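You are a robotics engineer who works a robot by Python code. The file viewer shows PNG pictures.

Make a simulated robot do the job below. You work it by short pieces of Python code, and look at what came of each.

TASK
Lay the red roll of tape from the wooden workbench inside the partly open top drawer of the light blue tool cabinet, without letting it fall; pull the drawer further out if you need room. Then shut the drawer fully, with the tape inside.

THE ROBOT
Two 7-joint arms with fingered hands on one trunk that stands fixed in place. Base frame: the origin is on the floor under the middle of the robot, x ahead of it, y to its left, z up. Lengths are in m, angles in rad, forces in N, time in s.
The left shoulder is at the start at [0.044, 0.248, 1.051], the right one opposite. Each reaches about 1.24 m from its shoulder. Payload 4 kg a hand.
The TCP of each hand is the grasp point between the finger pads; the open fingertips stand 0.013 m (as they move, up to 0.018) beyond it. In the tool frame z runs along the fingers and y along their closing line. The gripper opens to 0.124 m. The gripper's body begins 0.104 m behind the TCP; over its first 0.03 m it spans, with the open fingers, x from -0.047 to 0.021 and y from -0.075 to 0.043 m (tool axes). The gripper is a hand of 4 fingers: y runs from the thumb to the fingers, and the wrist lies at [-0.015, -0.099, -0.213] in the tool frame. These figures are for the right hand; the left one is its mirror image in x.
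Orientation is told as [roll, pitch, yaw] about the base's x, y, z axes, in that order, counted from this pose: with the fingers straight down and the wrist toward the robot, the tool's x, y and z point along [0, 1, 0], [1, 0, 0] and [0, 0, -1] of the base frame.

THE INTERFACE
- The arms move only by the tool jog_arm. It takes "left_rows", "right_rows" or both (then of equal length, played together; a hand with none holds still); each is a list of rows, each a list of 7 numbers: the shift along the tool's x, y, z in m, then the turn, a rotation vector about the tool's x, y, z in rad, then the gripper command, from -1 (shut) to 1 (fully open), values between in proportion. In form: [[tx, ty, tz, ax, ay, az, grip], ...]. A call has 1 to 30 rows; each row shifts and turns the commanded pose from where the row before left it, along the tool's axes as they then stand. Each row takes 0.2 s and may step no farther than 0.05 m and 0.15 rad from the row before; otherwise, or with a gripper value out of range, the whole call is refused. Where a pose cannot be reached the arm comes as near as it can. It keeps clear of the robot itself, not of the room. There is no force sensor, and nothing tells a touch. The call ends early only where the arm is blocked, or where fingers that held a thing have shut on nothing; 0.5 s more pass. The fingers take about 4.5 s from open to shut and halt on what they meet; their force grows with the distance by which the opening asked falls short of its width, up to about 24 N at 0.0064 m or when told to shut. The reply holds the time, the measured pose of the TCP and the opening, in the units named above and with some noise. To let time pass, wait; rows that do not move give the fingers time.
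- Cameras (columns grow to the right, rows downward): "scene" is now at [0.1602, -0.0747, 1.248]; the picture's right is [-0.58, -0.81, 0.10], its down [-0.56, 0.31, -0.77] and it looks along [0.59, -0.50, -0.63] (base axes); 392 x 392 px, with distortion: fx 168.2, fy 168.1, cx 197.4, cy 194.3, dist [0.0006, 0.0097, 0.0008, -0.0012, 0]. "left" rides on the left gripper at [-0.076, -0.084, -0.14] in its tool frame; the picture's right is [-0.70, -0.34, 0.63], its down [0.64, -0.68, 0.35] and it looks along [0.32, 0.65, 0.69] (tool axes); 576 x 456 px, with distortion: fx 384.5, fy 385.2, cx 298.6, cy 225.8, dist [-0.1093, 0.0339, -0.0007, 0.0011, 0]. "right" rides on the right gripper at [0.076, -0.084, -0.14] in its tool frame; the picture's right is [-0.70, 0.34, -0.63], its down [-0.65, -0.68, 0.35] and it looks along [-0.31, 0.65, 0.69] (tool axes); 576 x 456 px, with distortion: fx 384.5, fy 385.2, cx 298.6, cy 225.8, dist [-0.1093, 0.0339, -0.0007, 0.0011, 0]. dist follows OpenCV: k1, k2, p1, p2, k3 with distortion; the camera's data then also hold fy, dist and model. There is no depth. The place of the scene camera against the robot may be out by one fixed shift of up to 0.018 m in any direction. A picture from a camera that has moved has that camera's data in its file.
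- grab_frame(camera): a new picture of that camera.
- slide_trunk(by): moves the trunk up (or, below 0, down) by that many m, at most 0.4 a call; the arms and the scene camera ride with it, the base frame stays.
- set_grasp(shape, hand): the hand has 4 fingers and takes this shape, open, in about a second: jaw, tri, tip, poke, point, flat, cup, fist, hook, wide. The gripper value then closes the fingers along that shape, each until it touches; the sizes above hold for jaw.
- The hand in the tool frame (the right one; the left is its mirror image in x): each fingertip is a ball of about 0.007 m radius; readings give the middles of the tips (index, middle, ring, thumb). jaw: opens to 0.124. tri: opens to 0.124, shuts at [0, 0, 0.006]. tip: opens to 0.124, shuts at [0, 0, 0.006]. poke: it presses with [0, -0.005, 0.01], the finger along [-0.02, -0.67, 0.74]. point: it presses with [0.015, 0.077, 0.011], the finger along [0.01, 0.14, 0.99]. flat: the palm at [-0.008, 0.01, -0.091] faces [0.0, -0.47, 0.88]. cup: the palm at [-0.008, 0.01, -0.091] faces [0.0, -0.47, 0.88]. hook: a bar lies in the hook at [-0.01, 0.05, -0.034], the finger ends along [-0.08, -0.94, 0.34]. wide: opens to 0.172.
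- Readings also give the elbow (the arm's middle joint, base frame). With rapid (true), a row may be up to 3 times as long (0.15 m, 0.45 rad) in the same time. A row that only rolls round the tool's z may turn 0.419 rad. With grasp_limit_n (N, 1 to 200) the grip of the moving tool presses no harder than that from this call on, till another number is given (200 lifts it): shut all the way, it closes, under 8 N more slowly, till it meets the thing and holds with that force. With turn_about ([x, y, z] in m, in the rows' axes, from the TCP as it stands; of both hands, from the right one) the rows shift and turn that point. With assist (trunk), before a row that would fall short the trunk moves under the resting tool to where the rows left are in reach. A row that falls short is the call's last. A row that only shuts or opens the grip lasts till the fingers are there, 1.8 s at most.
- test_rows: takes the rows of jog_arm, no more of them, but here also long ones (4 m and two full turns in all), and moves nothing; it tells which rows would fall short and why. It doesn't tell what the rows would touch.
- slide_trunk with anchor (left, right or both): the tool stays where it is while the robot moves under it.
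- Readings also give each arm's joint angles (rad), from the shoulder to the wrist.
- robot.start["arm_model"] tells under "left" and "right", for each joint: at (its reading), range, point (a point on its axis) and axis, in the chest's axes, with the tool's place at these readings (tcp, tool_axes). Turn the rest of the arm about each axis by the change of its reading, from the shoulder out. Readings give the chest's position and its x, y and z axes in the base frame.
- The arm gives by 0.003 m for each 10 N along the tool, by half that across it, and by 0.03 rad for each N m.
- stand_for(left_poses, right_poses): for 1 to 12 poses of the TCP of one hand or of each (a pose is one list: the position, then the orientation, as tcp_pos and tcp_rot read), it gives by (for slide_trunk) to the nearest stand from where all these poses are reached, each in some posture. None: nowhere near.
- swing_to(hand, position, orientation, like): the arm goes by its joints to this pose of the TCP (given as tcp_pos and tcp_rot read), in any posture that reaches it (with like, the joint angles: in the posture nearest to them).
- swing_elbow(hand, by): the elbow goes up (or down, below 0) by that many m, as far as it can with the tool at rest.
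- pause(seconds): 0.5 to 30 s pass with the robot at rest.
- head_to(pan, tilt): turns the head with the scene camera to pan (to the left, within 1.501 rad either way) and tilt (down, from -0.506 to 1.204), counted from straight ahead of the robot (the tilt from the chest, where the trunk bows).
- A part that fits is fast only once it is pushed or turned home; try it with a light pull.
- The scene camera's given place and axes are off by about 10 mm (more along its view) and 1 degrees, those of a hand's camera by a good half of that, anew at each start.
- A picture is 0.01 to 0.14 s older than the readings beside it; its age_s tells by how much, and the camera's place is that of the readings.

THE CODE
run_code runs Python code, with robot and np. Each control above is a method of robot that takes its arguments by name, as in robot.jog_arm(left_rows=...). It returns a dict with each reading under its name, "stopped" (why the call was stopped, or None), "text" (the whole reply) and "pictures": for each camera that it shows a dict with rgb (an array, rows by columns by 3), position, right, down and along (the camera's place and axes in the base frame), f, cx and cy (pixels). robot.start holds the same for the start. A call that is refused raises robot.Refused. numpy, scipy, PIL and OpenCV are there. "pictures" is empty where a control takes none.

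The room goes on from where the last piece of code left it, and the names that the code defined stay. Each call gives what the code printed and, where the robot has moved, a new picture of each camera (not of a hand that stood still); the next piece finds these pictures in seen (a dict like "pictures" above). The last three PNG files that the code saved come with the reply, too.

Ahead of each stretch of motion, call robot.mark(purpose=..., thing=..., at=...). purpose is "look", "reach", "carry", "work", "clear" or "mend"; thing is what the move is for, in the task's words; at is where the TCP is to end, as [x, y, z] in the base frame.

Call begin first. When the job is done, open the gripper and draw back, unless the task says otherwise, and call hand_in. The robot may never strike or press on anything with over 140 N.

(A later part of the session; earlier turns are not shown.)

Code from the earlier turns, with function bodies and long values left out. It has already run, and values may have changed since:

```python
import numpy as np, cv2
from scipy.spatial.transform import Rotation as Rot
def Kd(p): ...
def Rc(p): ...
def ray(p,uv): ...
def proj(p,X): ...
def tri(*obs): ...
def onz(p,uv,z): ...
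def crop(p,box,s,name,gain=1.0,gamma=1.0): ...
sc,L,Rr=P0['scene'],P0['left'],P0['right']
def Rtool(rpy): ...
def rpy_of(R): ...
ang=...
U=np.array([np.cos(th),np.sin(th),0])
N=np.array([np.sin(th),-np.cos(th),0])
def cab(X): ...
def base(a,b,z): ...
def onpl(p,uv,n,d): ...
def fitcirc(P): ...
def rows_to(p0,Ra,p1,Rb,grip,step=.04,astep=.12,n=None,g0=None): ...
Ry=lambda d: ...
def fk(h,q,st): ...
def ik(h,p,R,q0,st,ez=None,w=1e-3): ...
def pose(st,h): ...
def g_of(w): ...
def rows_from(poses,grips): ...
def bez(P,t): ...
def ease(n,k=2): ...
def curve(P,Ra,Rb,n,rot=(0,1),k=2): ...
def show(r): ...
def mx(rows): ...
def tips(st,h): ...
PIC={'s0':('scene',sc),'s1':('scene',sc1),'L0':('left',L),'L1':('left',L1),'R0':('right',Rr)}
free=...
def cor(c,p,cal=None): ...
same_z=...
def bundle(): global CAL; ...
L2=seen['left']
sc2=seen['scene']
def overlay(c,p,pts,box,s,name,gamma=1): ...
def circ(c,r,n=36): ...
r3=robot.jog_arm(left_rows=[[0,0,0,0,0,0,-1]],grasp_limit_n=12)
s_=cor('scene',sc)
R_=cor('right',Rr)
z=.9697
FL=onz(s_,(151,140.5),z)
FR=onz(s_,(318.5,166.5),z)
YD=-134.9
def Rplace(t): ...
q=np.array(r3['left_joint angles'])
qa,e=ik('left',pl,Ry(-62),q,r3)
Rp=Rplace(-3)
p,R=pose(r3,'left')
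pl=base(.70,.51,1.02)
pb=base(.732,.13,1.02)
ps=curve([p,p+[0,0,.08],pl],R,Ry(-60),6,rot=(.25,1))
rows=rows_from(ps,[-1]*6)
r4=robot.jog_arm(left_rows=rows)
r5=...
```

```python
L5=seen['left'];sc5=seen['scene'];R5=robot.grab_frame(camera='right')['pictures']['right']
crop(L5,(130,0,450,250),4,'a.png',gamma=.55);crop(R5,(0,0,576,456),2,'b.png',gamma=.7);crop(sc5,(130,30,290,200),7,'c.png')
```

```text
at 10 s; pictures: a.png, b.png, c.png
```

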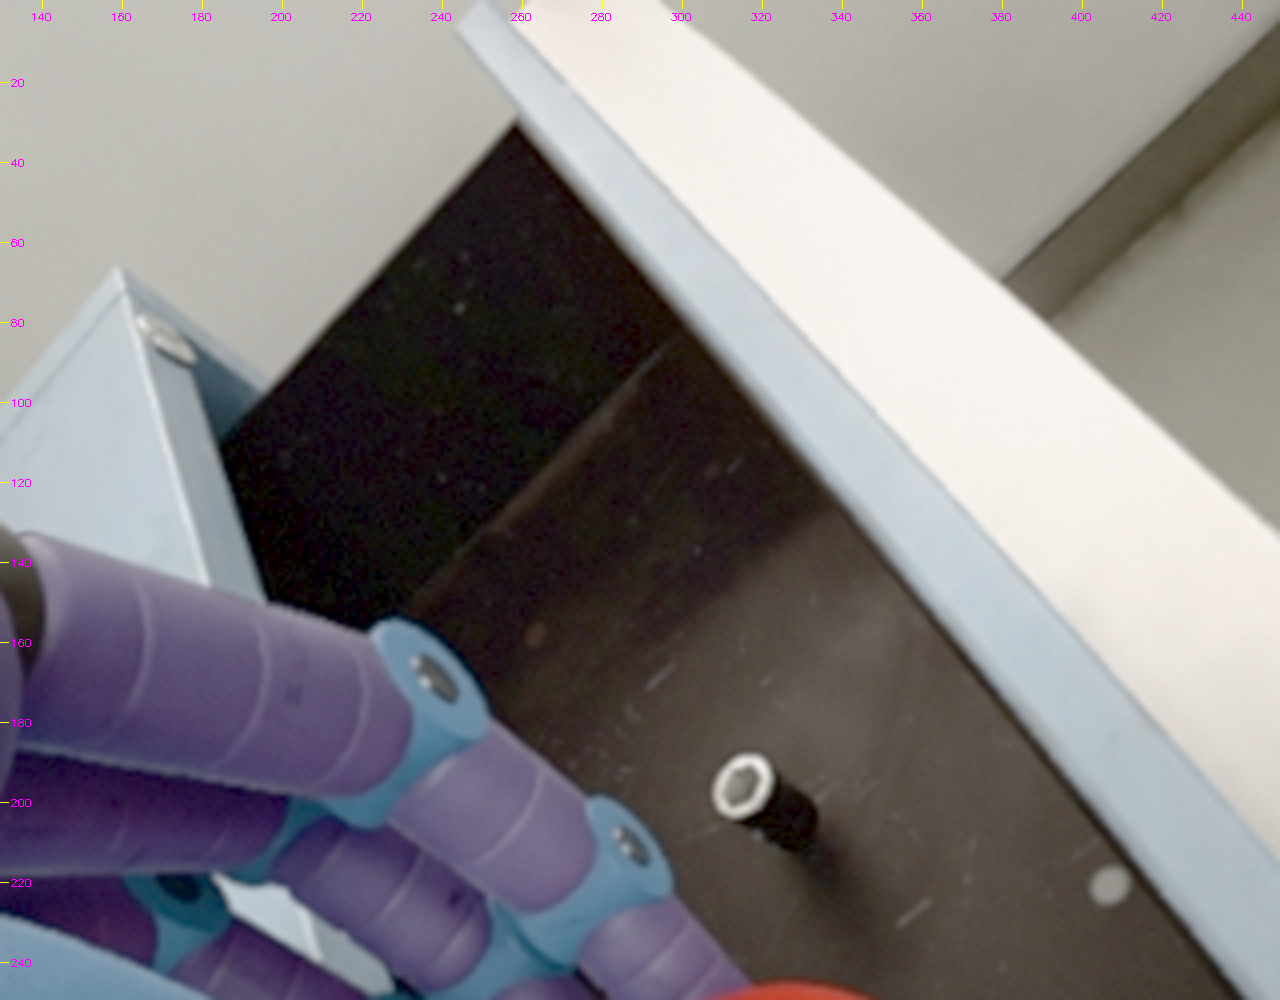

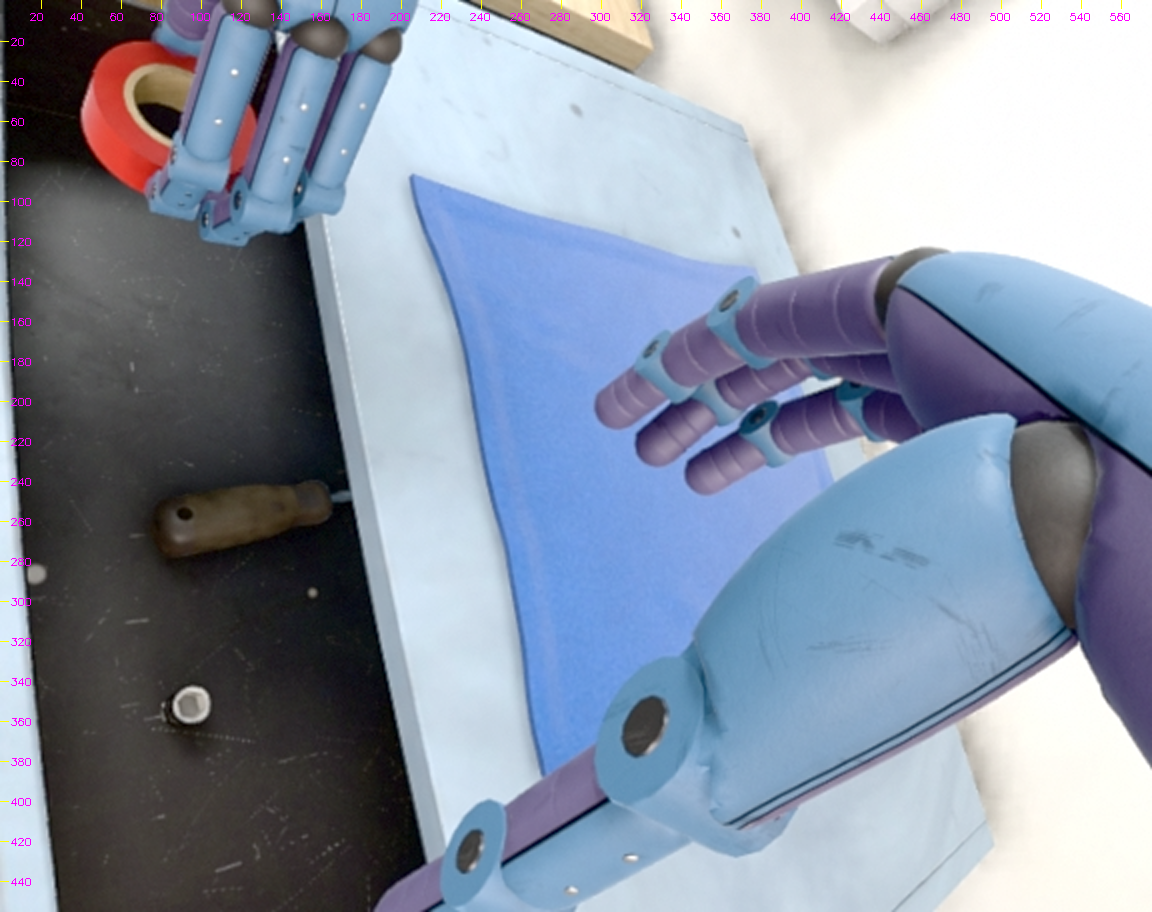

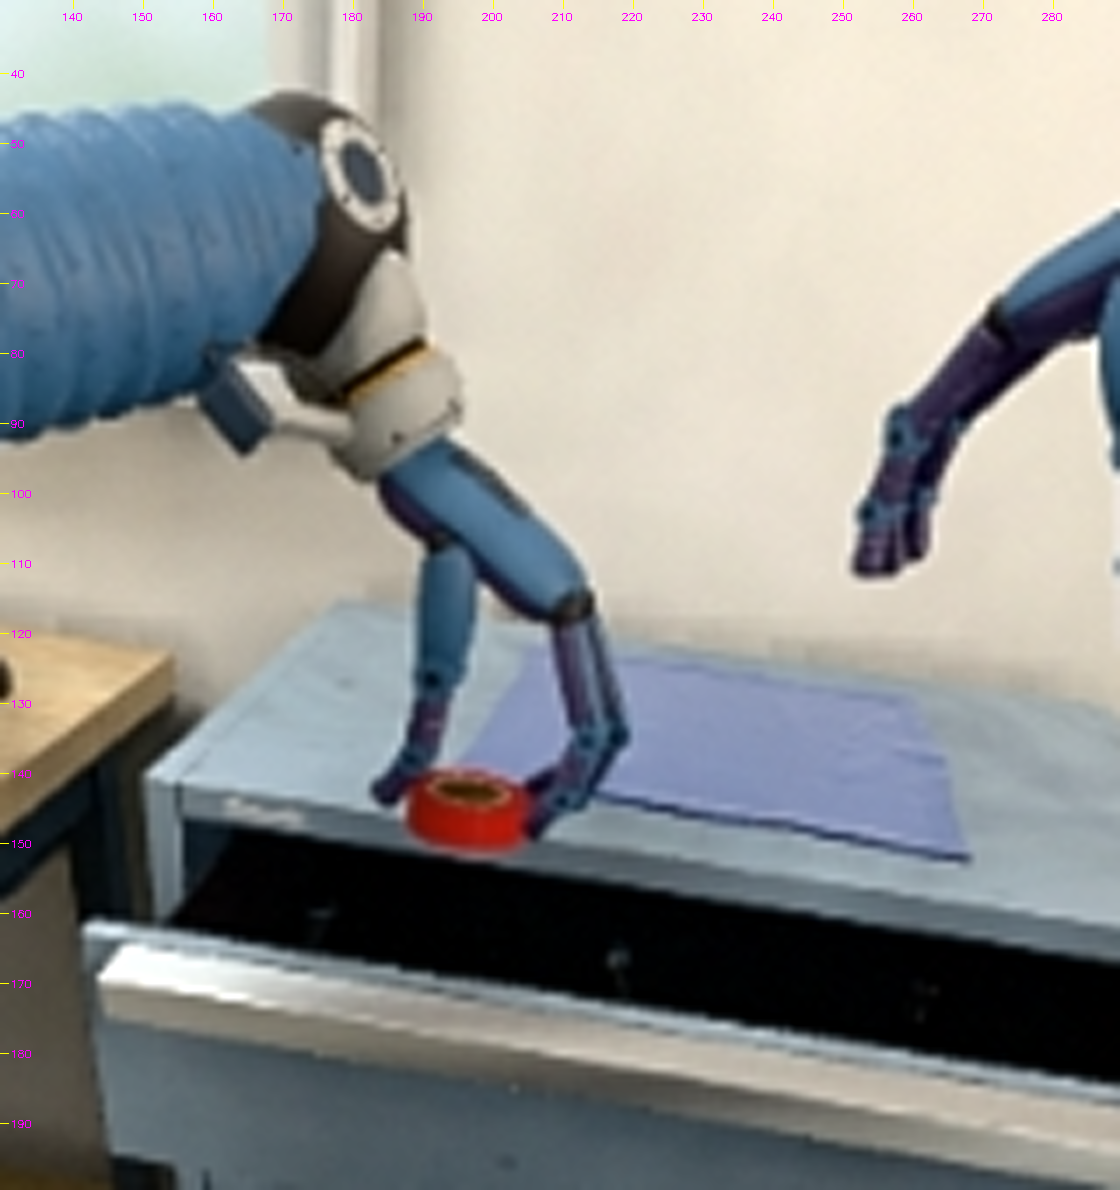

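```python
PIC.update({'L2':('left',L2),'L5':('left',L5),'R5':('right',R5),'s5':('scene',sc5),'s2':('scene',sc2)})
free['tab'].append(('L2',(262,301.5)))
free['fspot']=[('L5',(407,220.7)),('R0',(16,286.7)),('R5',(17.7,286))]
free['scr1']=[('L5',(358,227.5)),('R0',(67,310.5))]
free['scr2']=[('L5',(294.5,169.5)),('R0',(112.5,433.5))]
free['socket']=[('L5',(315.5,196)),('R0',(94.3,352.7)),('R5',(95.2,351.5))]
free['FR']=[('L5',(159,66)),('s0',(318.5,166.5))]
free['dFRin']=[('L5',(243,6)),('s0',(323.5,191.3))]
free['tape5']=[('L5',(314,315)),('s5',(196.6,142.3)),('R5',(87.5,54))]
same_z+=[('FR','BL',0),('scr1','fspot',0),('scr2','fspot',0)]
Xs=bundle()
l_=cor('left',L5);R_=cor('right',R5);s_=cor('scene',sc5)
print('tcp',cab(r5['left_tcp_pos']),'cam',cab(l_['position']))
zc=Xs['FR'][2]
print('cab front',[cab(onz(l_,uv,zc)) for uv in[(159,66),(181,144),(259,390),(280,454)]],[cab(onz(R_,uv,zc)) for uv in[(163,110),(224,410)]])
for zz in(.94,.945,.95):
    print(zz,'inner',[cab(onz(l_,uv,zz)) for uv in[(243,6),(340,127),(440,248),(574,428)]],'outer',[cab(onz(l_,uv,zz)) for uv in[(300,51),(440,206)]])
    print('    scene inner',[cab(onz(s_,uv,zz)) for uv in[(142.3,161),(220,172.7),(285,184)]])
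print('cam lowest',cab(onpl(s_,(164.5,94.5),N,cab(l_['position'])[0]-.005)))
```

```text
scene [ 0.0023  0.0073 -0.0085  0.0171 -0.006   0.0017]
left [-0.0017 -0.0015  0.0133 -0.0008  0.0091  0.0026]
right [0.0015 0.0038 0.0023 0.0039 0.0045 0.0022]
tape [ 0.8781 -0.0995  0.9186] [0.6941 0.547  0.9186] [0.0018 0.0008 0.0027]
tab [ 0.9093 -0.1033  0.9214] [0.719  0.5661 0.9214] [0.0022 0.0008 0.0026]
spotA [ 0.9523 -0.1595  0.8988] [0.7891 0.5564 0.8988] [0.0023 0.0013 0.0025]
spot [0.8845 0.0149 0.8993] [0.6182 0.6327 0.8993] [0.0018 0.0014 0.0025]
wrench [ 1.193  -0.0658  0.9041] [0.8942 0.7924 0.9041] [0.0047 0.0021 0.003 ]
cloth [ 0.7328 -0.4951  0.9719] [0.8691 0.1635 0.9719] [0.0032 0.0016 0.0026]
BL [ 1.1321 -0.6575  0.9698] [1.2672 0.3289 0.9698] [0.0083 0.0043 0.0025]
BR [ 0.6544 -1.1328  0.97  ] [ 1.262  -0.3449  0.97  ] [0.0048 0.011  0.0032]
benchBR [ 1.254  -0.5475  0.8975] [1.2765 0.4929 0.8975] [0.0063 0.0041 0.0027]
cspot [ 0.9766 -0.7002  0.9696] [1.1867 0.1893 0.9696] [0.0068 0.0041 0.003 ]
fspot [ 0.4905 -0.4905  0.8128] [ 0.6936 -0.0036  0.8128] [0.0013 0.0015 0.003 ]
scr1 [ 0.4999 -0.5451  0.8129] [ 0.7387 -0.0358  0.8129] [0.0014 0.0018 0.0031]
scr2 [ 0.4227 -0.6607  0.8128] [ 0.7651 -0.1723  0.8128] [0.0019 0.0027 0.0033]
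socket [ 0.4746 -0.5917  0.8408] [ 0.7536 -0.0867  0.8408] [0.0014 0.0019 0.0031]
FR [ 0.3327 -0.814   0.9704] [ 0.809  -0.3446  0.9704] [0.0026 0.0047 0.0024]
dFRin [ 0.2526 -0.6997  0.9465] [ 0.6717 -0.3197  0.9465] [0.0026 0.0038 0.0026]
tape5 [ 0.6093 -0.4235  1.0231] [0.731  0.1275 1.0231] [0.0008 0.001  0.0014]
rms 0.5252658033475125 3.0251153027286706
tcp [0.733  0.1297 1.0212] cam [0.6668 0.1993 1.157 ]
cab front [array([ 0.8094, -0.3465,  0.9704]), array([ 0.8112, -0.1507,  0.9704]), array([0.8117, 0.1167, 0.9704]), array([0.8123, 0.1548, 0.9704])] [array([0.8146, 0.1252, 0.9704]), array([ 0.8145, -0.1629,  0.9704])]
0.94 inner [array([ 0.6722, -0.3379,  0.94  ]), array([ 0.6784, -0.0346,  0.94  ]), array([0.6782, 0.1   , 0.94  ]), array([0.681 , 0.2074, 0.94  ])] outer [array([ 0.6601, -0.1568,  0.94  ]), array([0.6623, 0.0781, 0.94  ])]
    scene inner [array([0.6871, 0.3185, 0.94  ]), array([0.6928, 0.0285, 0.94  ]), array([ 0.6872, -0.2008,  0.94  ])]
0.945 inner [array([ 0.6721, -0.3255,  0.945 ]), array([ 0.6782, -0.0292,  0.945 ]), array([0.678 , 0.1022, 0.945 ]), array([0.6807, 0.2072, 0.945 ])] outer [array([ 0.6602, -0.1486,  0.945 ]), array([0.6623, 0.081 , 0.945 ])]
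    scene inner [array([0.6786, 0.3142, 0.945 ]), array([0.6842, 0.0289, 0.945 ]), array([ 0.6786, -0.1967,  0.945 ])]
0.95 inner [array([ 0.672 , -0.3131,  0.95  ]), array([ 0.6779, -0.0238,  0.95  ]), array([0.6777, 0.1045, 0.95  ]), array([0.6803, 0.207 , 0.95  ])] outer [array([ 0.6604, -0.1404,  0.95  ]), array([0.6624, 0.0838, 0.95  ])]
    scene inner [array([0.6699, 0.3098, 0.95  ]), array([0.6755, 0.0293, 0.95  ]), array([ 0.67  , -0.1926,  0.95  ])]
cam lowest [0.6618 0.2178 1.1692]
at 10 s; pictures: none, as the robot has not moved
```

```python
p,R=pose(r5,'left');Rp=Rplace(-1);tgt=base(.735,.135,.86)
ps=curve([p,tgt],R,Rp,9);rows=rows_from(ps,[-1]*9);print(mx(rows))
robot.mark(purpose='carry',thing='red roll of tape',at=base(.735,.135,.83).tolist())
r6=robot.jog_arm(left_rows=rows);show(r6);print(cab(r6['left_tcp_pos']))
R6=robot.grab_frame(camera='right')['pictures']['right'];L6=r6['pictures'].get('left');sc6=r6['pictures'].get('scene')
crop(R6,(0,0,288,300),4,'a.png',gamma=.7)
if sc6 is not None:crop(sc6,(100,80,260,200),7,'b.png')
```

```text
(9, np.float64(0.023), np.float64(0.005))
t: 12.5
left_tcp_pos: [0.618, -0.4205, 0.8586]
left_tcp_rot: [-0.012, 0.017, -2.349]
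left_width: 0.0603
left_shape: jaw
left_fingertips: [[-0.008, 0.0353, 0.0047], [0.0092, 0.0347, 0.0048], [0.0246, 0.0293, -0.0001], [0.001, -0.0425, 0.0048]]
left_joint angles: [1.775, -0.218, -1.562, 1.114, 2.159, -1.272, -1.094]
left_elbow: [0.5424, 0.0988, 1.0727]
right_tcp_pos: [0.4709, -0.6056, 1.14]
right_tcp_rot: [0.002, 0.003, 0.001]
right_width: 0.1237
right_shape: jaw
right_fingertips: [[0.0077, 0.0696, 0.0055], [-0.0088, 0.0681, 0.0054], [-0.0256, 0.0705, 0.0002], [-0.0001, -0.0688, 0.001]]
right_joint angles: [0.351, 1.422, 0.668, 2.065, 1.545, -1.813, 0.407]
right_elbow: [0.0829, -0.7664, 1.0019]
left joints allow a turn about the tool's z of: [0.524, -1.396]
trunk travel left (down, up): [-0.215, 0.263]
chest position: [0.0097, -0.0065, 1.056]
chest axes: [[0.9857, 0.001, -0.1684], [0.0, 1.0, 0.0062], [0.1684, -0.0061, 0.9857]]
head pan, tilt: [-0.63, 0.546]
[0.7351 0.1358 0.8586]
at 12 s; pictures: scene, left, a.png
```

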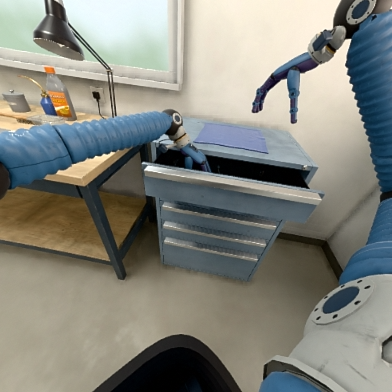

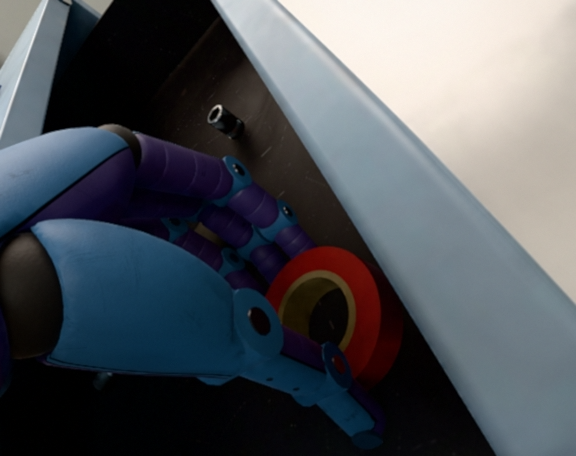

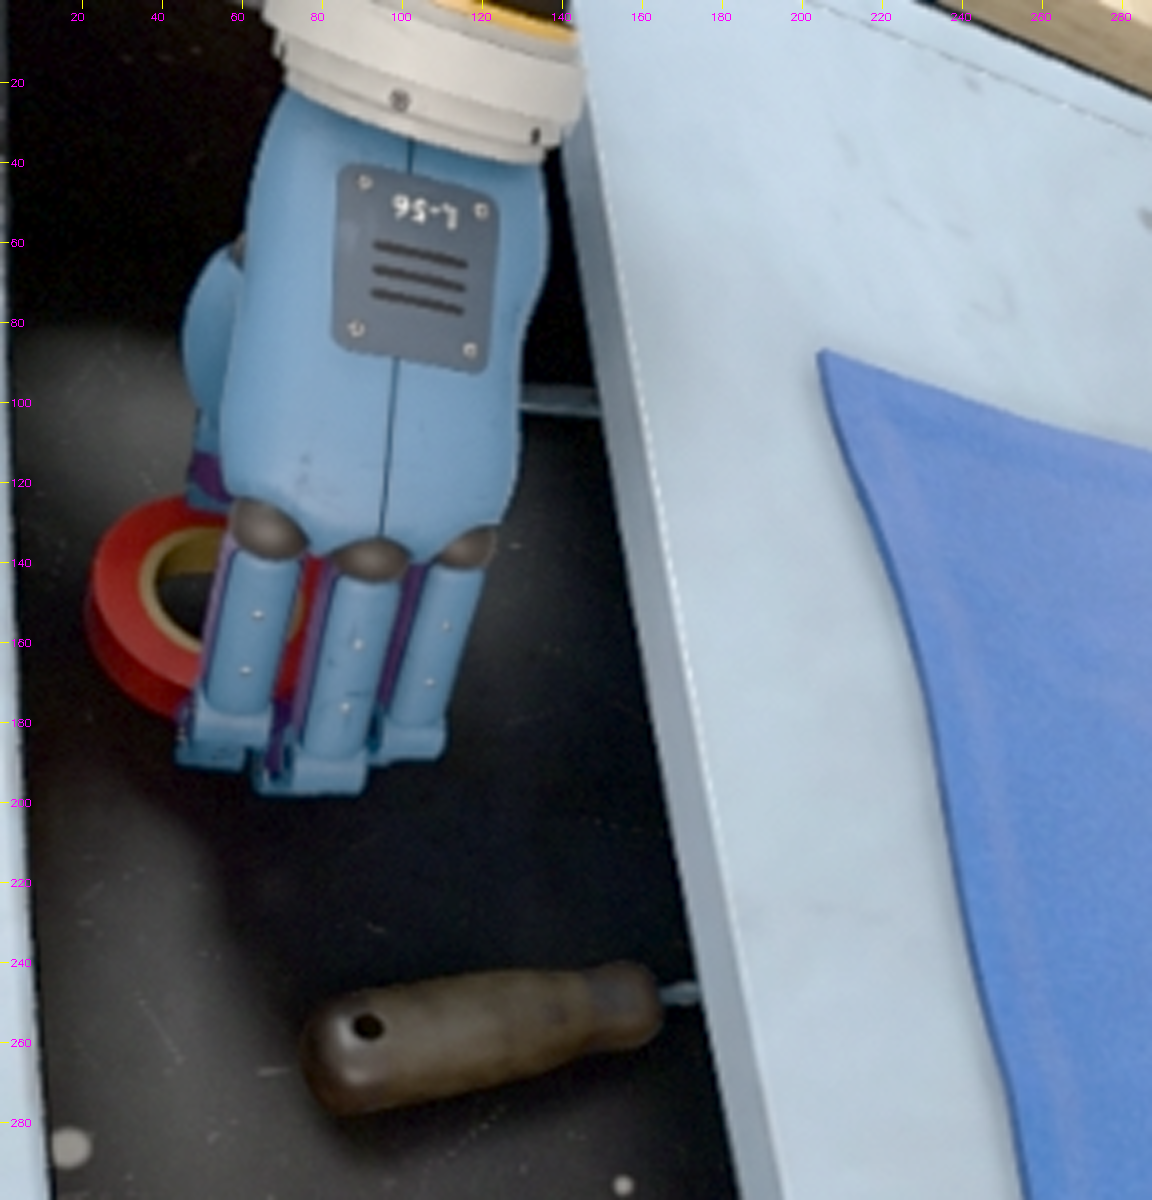

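```python
L6=seen['left'];sc6=seen['scene'];l6=cor('left',L6)
print('cam',cab(l6['position']))
print('socket',[ (cab(t[0]),t[1]) for t in[tri((l6,(215.5,114)),(cor('right',R5),(95.2,351.5))),tri((l6,(215.5,114)),(cor('left',L5),(315.5,196)))]])
for zz in(.94,.945,.95):
    print(zz,'inner',[cab(onz(l6,uv,zz)) for uv in[(211,0),(365,240),(497,454)]],'outer',[cab(onz(l6,uv,zz)) for uv in[(276,0),(574,302)]])
crop(sc6,(110,95,250,195),8,'b.png');crop(L6,(130,50,450,456),3,'a.png',gamma=.55)
```

```text
cam [0.6646 0.2063 0.9936]
socket [(array([ 0.7527, -0.0866,  0.8409]), [0.0014, 0.0014]), (array([ 0.7526, -0.0877,  0.84  ]), [0.001, 0.001])]
0.94 inner [array([0.6768, 0.0358, 0.94  ]), array([0.6778, 0.171 , 0.94  ]), array([0.6782, 0.206 , 0.94  ])] outer [array([0.6599, 0.0831, 0.94  ]), array([0.6604, 0.1967, 0.94  ])]
0.945 inner [array([0.6756, 0.0517, 0.945 ]), array([0.6766, 0.1743, 0.945 ]), array([0.6769, 0.2061, 0.945 ])] outer [array([0.6603, 0.0946, 0.945 ]), array([0.6608, 0.1976, 0.945 ])]
0.95 inner [array([0.6745, 0.0676, 0.95  ]), array([0.6754, 0.1776, 0.95  ]), array([0.6756, 0.2061, 0.95  ])] outer [array([0.6608, 0.1061, 0.95  ]), array([0.6612, 0.1985, 0.95  ])]
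at 12 s; pictures: b.png, a.png
```

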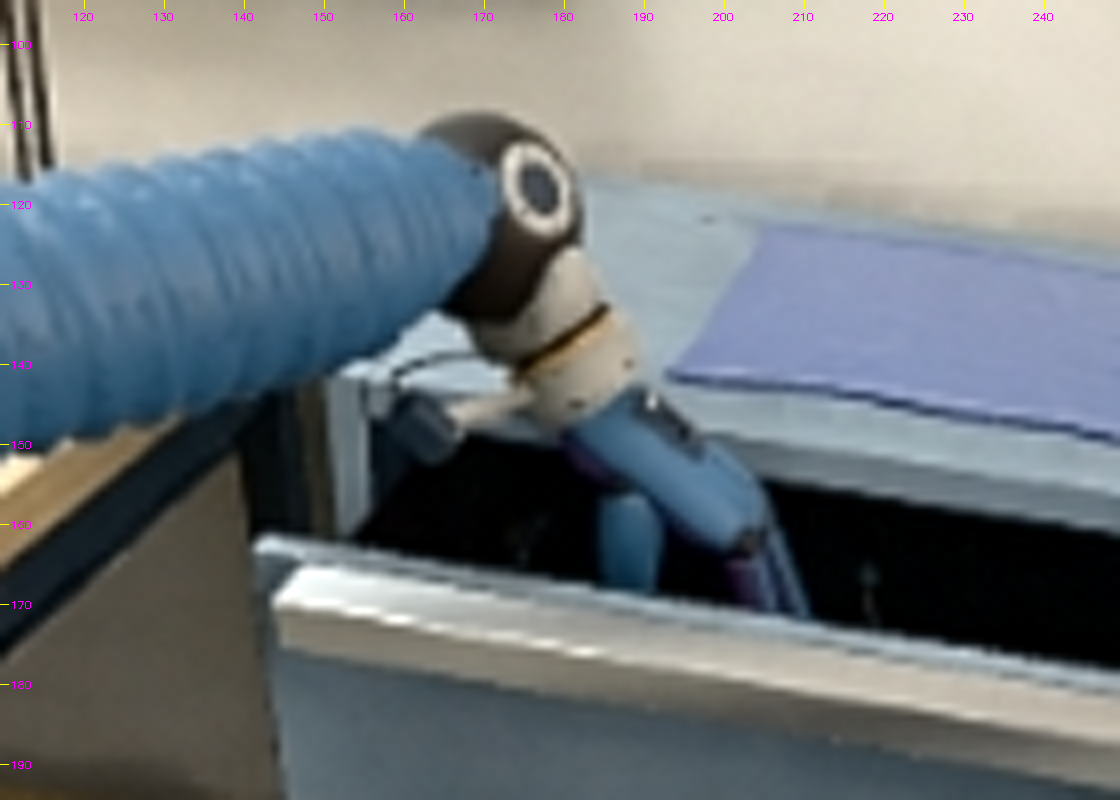

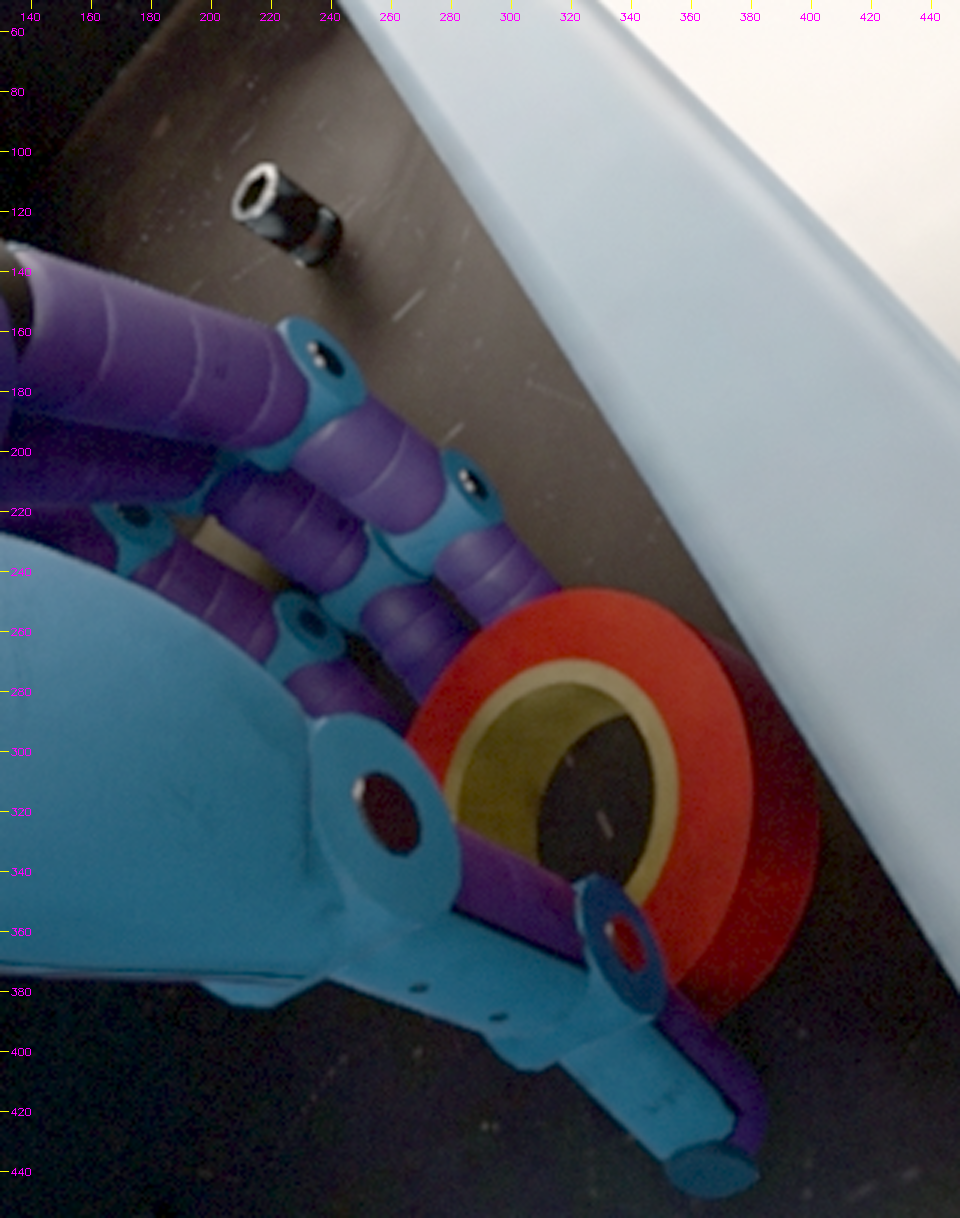

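```python
p,R=pose(r6,'left');tgt=base(.736,.1358,.8275)
ps=curve([p,tgt],R,Ry(YD),5);rows=rows_from(ps,[-1]*5);print(mx(rows))
robot.mark(purpose='carry',thing='red roll of tape',at=tgt.tolist())
r7=robot.jog_arm(left_rows=rows);show(r7);print(cab(r7['left_tcp_pos']))
R7=robot.grab_frame(camera='right')['pictures']['right']
crop(R7,(0,0,288,300),4,'a.png',gamma=.6)
```

```text
(5, np.float64(0.01), np.float64(0.007))
t: 14.0
left_tcp_pos: [0.617, -0.4198, 0.828]
left_tcp_rot: [-0.005, -0.003, -2.354]
left_width: 0.0604
left_shape: jaw
left_fingertips: [[-0.008, 0.0353, 0.0047], [0.0092, 0.0347, 0.0048], [0.0246, 0.0293, -0.0001], [-0.0002, -0.042, 0.005]]
left_joint angles: [1.726, -0.211, -1.564, 1.117, 2.131, -1.251, -1.121]
left_elbow: [0.545, 0.1042, 1.0469]
right_tcp_pos: [0.4709, -0.6055, 1.1401]
right_tcp_rot: [0.002, 0.003, 0.001]
right_width: 0.1237
right_shape: jaw
right_fingertips: [[0.0077, 0.0696, 0.0055], [-0.0088, 0.0681, 0.0054], [-0.0256, 0.0705, 0.0002], [-0.0001, -0.0688, 0.001]]
right_joint angles: [0.351, 1.422, 0.668, 2.063, 1.545, -1.812, 0.405]
right_elbow: [0.0829, -0.7664, 1.0019]
left joints allow a turn about the tool's z of: [0.698, -1.396]
trunk travel left (down, up): [-0.215, 0.263]
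chest position: [0.0096, -0.0064, 1.0561]
chest axes: [[0.9857, 0.001, -0.1683], [0.0, 1.0, 0.006], [0.1683, -0.006, 0.9857]]
head pan, tilt: [-0.63, 0.546]
[0.7338 0.1356 0.828 ]
at 14 s; pictures: scene, left, a.png
```

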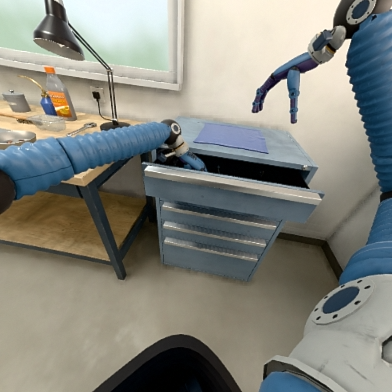

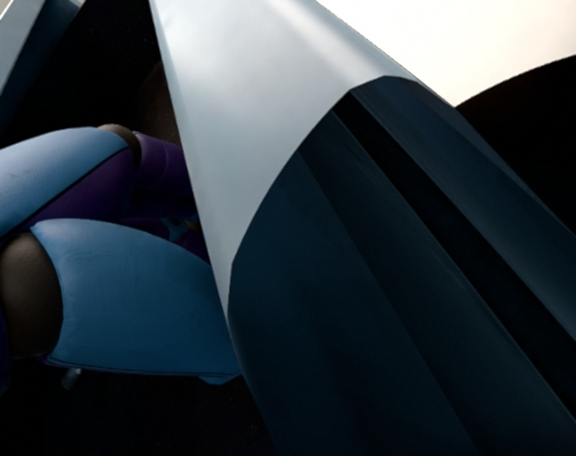

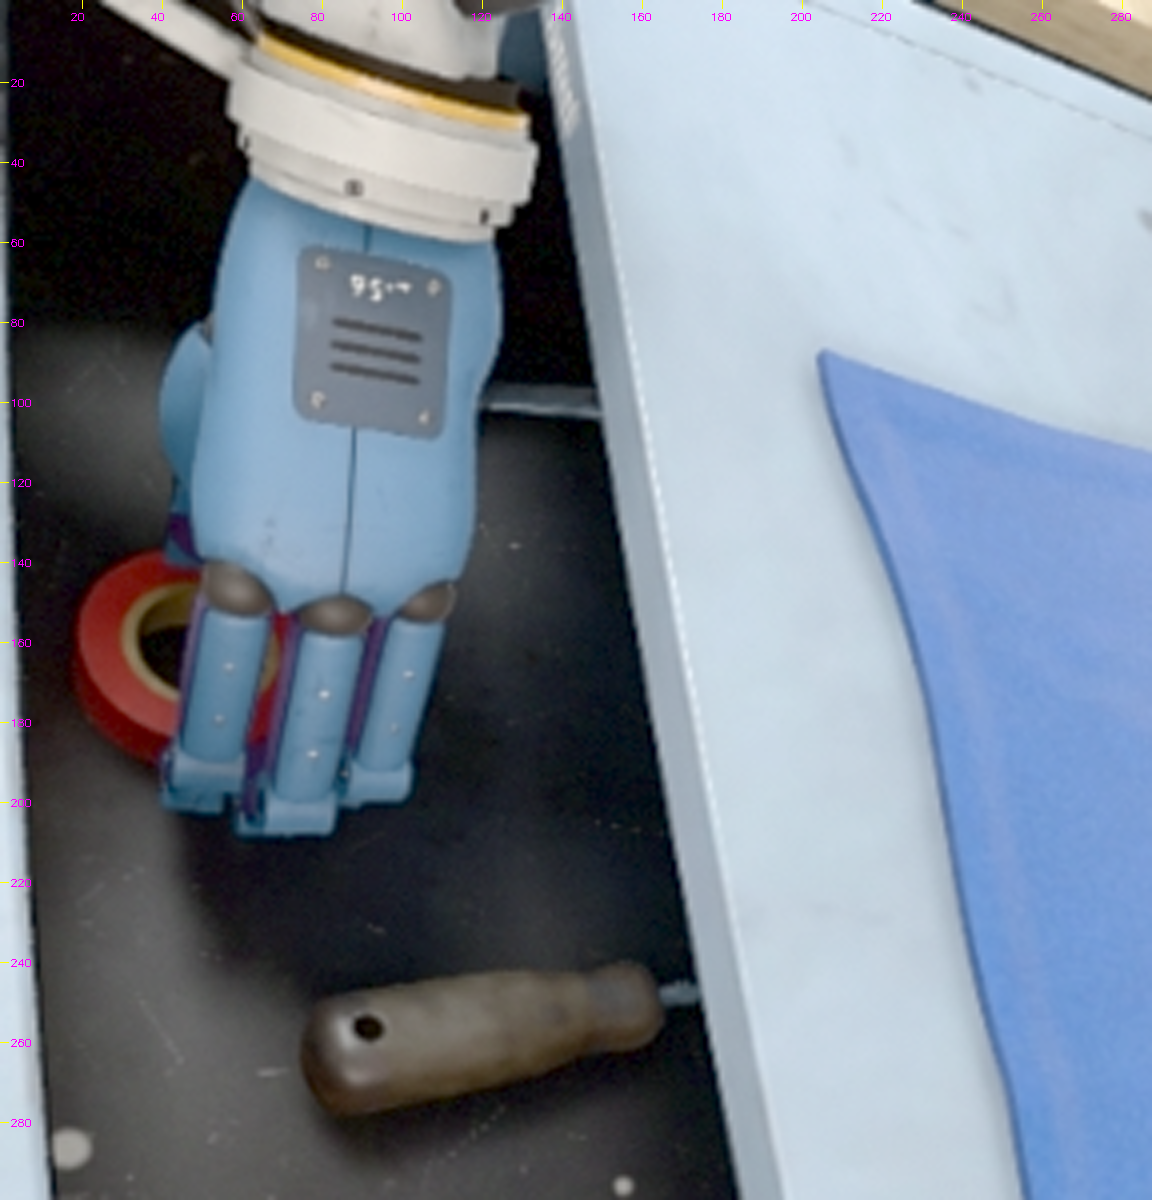

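```python
robot.mark(purpose='clear',thing='red roll of tape',at=r7['left_tcp_pos'])
r8=robot.jog_arm(left_rows=[[0,0,0,0,0,0,g_of(.092)]]);show(r8)
R8=robot.grab_frame(camera='right')['pictures']['right']
crop(R8,(0,0,288,300),4,'a.png',gamma=.6)
```

```text
t: 15.7
left_tcp_pos: [0.6171, -0.4198, 0.8277]
left_tcp_rot: [-0.006, -0.005, -2.354]
left_width: 0.0915
left_shape: jaw
left_fingertips: [[-0.0086, 0.0522, 0.0048], [0.0099, 0.053, 0.0054], [0.0249, 0.0539, -0.0001], [0.0005, -0.0515, 0.0052]]
left_joint angles: [1.724, -0.211, -1.564, 1.117, 2.133, -1.251, -1.121]
left_elbow: [0.545, 0.1042, 1.0469]
right_tcp_pos: [0.471, -0.6056, 1.14]
right_tcp_rot: [0.002, 0.003, 0.001]
right_width: 0.1237
right_shape: jaw
right_fingertips: [[0.0077, 0.0696, 0.0055], [-0.0088, 0.0681, 0.0054], [-0.0256, 0.0705, 0.0002], [-0.0001, -0.0688, 0.001]]
right_joint angles: [0.351, 1.422, 0.668, 2.063, 1.545, -1.812, 0.405]
right_elbow: [0.0829, -0.7664, 1.0019]
left joints allow a turn about the tool's z of: [0.698, -1.396]
trunk travel left (down, up): [-0.215, 0.263]
chest position: [0.0097, -0.0065, 1.056]
chest axes: [[0.9857, 0.001, -0.1685], [0.0, 1.0, 0.0061], [0.1685, -0.0061, 0.9857]]
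head pan, tilt: [-0.63, 0.546]
at 16 s; pictures: scene, left, a.png
```

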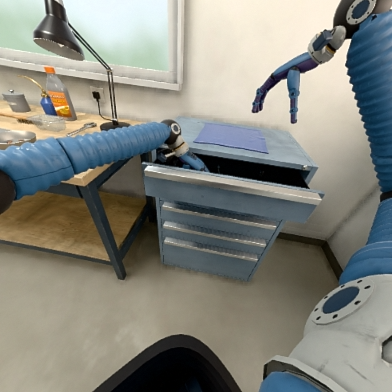

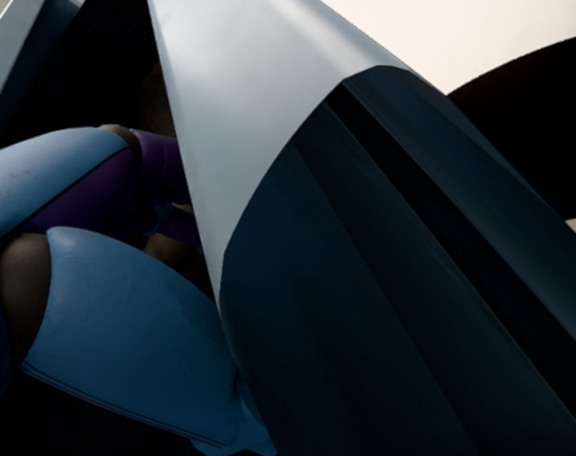

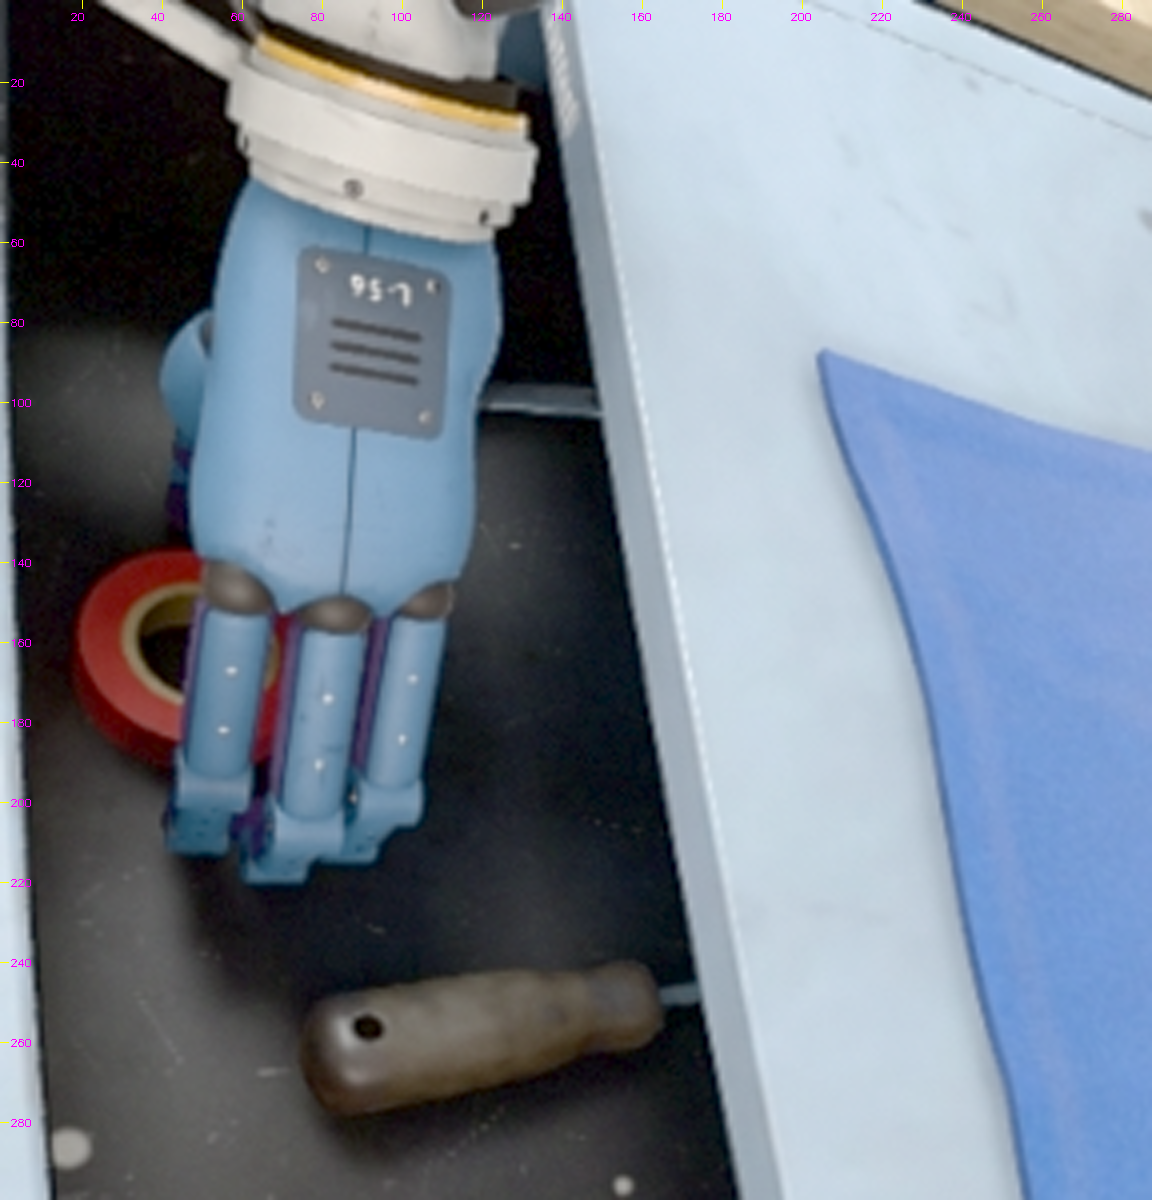

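```python
l_=cor('left',L5);s_=cor('scene',sc5);s0_=cor('scene',sc)
def az(o1,o2):
    (p1,v1),(p2,v2)=ray(*o1),ray(*o2);f=lambda x:np.array([x@N,x[2]])
    t=np.linalg.solve(np.c_[f(v1),-f(v2)],f(p2)-f(p1));return (f(p1)+t[0]*f(v1)).round(4),cab(p1+t[0]*v1)[1],cab(p2+t[1]*v2)[1]
for x in(160,180,200,220):print(x,[(y,int(sc5['rgb'][y,x,0])) for y in range(160+(x-160)//7,184+(x-160)//6)])
print('handle outer top edge',az((l_,(450,135)),(s_,(200,177.5))))
for x in(200,):print(x,[(y,int(sc['rgb'][y,x,0])) for y in range(198,256)])
crop(sc5,(138,155,208,215),16,'a.png');crop(sc5,(265,155,335,235),14,'b.png')
```

```text
160 [(160, 6), (161, 5), (162, 0), (163, 37), (164, 171), (165, 165), (166, 190), (167, 237), (168, 239), (169, 238), (170, 240), (171, 255), (172, 185), (173, 124), (174, 129), (175, 131), (176, 131), (177, 118), (178, 81), (179, 73), (180, 75), (181, 77), (182, 79), (183, 83)]
180 [(162, 0), (163, 0), (164, 0), (165, 0), (166, 13), (167, 92), (168, 126), (169, 125), (170, 158), (171, 176), (172, 165), (173, 159), (174, 156), (175, 167), (176, 121), (177, 122), (178, 117), (179, 111), (180, 102), (181, 89), (182, 63), (183, 65), (184, 66), (185, 66), (186, 70)]
200 [(165, 0), (166, 3), (167, 0), (168, 0), (169, 5), (170, 64), (171, 131), (172, 128), (173, 124), (174, 150), (175, 150), (176, 161), (177, 171), (178, 185), (179, 136), (180, 108), (181, 99), (182, 91), (183, 80), (184, 73), (185, 63), (186, 62), (187, 62), (188, 64), (189, 69)]
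220 [(168, 0), (169, 0), (170, 0), (171, 0), (172, 0), (173, 48), (174, 157), (175, 165), (176, 126), (177, 173), (178, 182), (179, 192), (180, 195), (181, 205), (182, 158), (183, 89), (184, 76), (185, 75), (186, 76), (187, 74), (188, 60), (189, 59), (190, 60), (191, 62), (192, 65), (193, 71)]
handle outer top edge (array([0.6286, 0.947 ]), np.float64(0.0475), np.float64(0.0932))
200 [(198, 81), (199, 80), (200, 79), (201, 79), (202, 81), (203, 83), (204, 71), (205, 45), (206, 47), (207, 21), (208, 25), (209, 27), (210, 31), (211, 33), (212, 54), (213, 104), (214, 99), (215, 97), (216, 80), (217, 73), (218, 72), (219, 71), (220, 71), (221, 71), (222, 72), (223, 74), (224, 71), (225, 70), (226, 53), (227, 53), (228, 48), (229, 52), (230, 55), (231, 60), (232, 90), (233, 112), (234, 106), (235, 72), (236, 71), (237, 71), (238, 70), (239, 71), (240, 66), (241, 63), (242, 61), (243, 51), (244, 56), (245, 62), (246, 66), (247, 71), (248, 99), (249, 121), (250, 91), (251, 74), (252, 72), (253, 73), (254, 73), (255, 73)]
at 16 s; pictures: a.png, b.png
```

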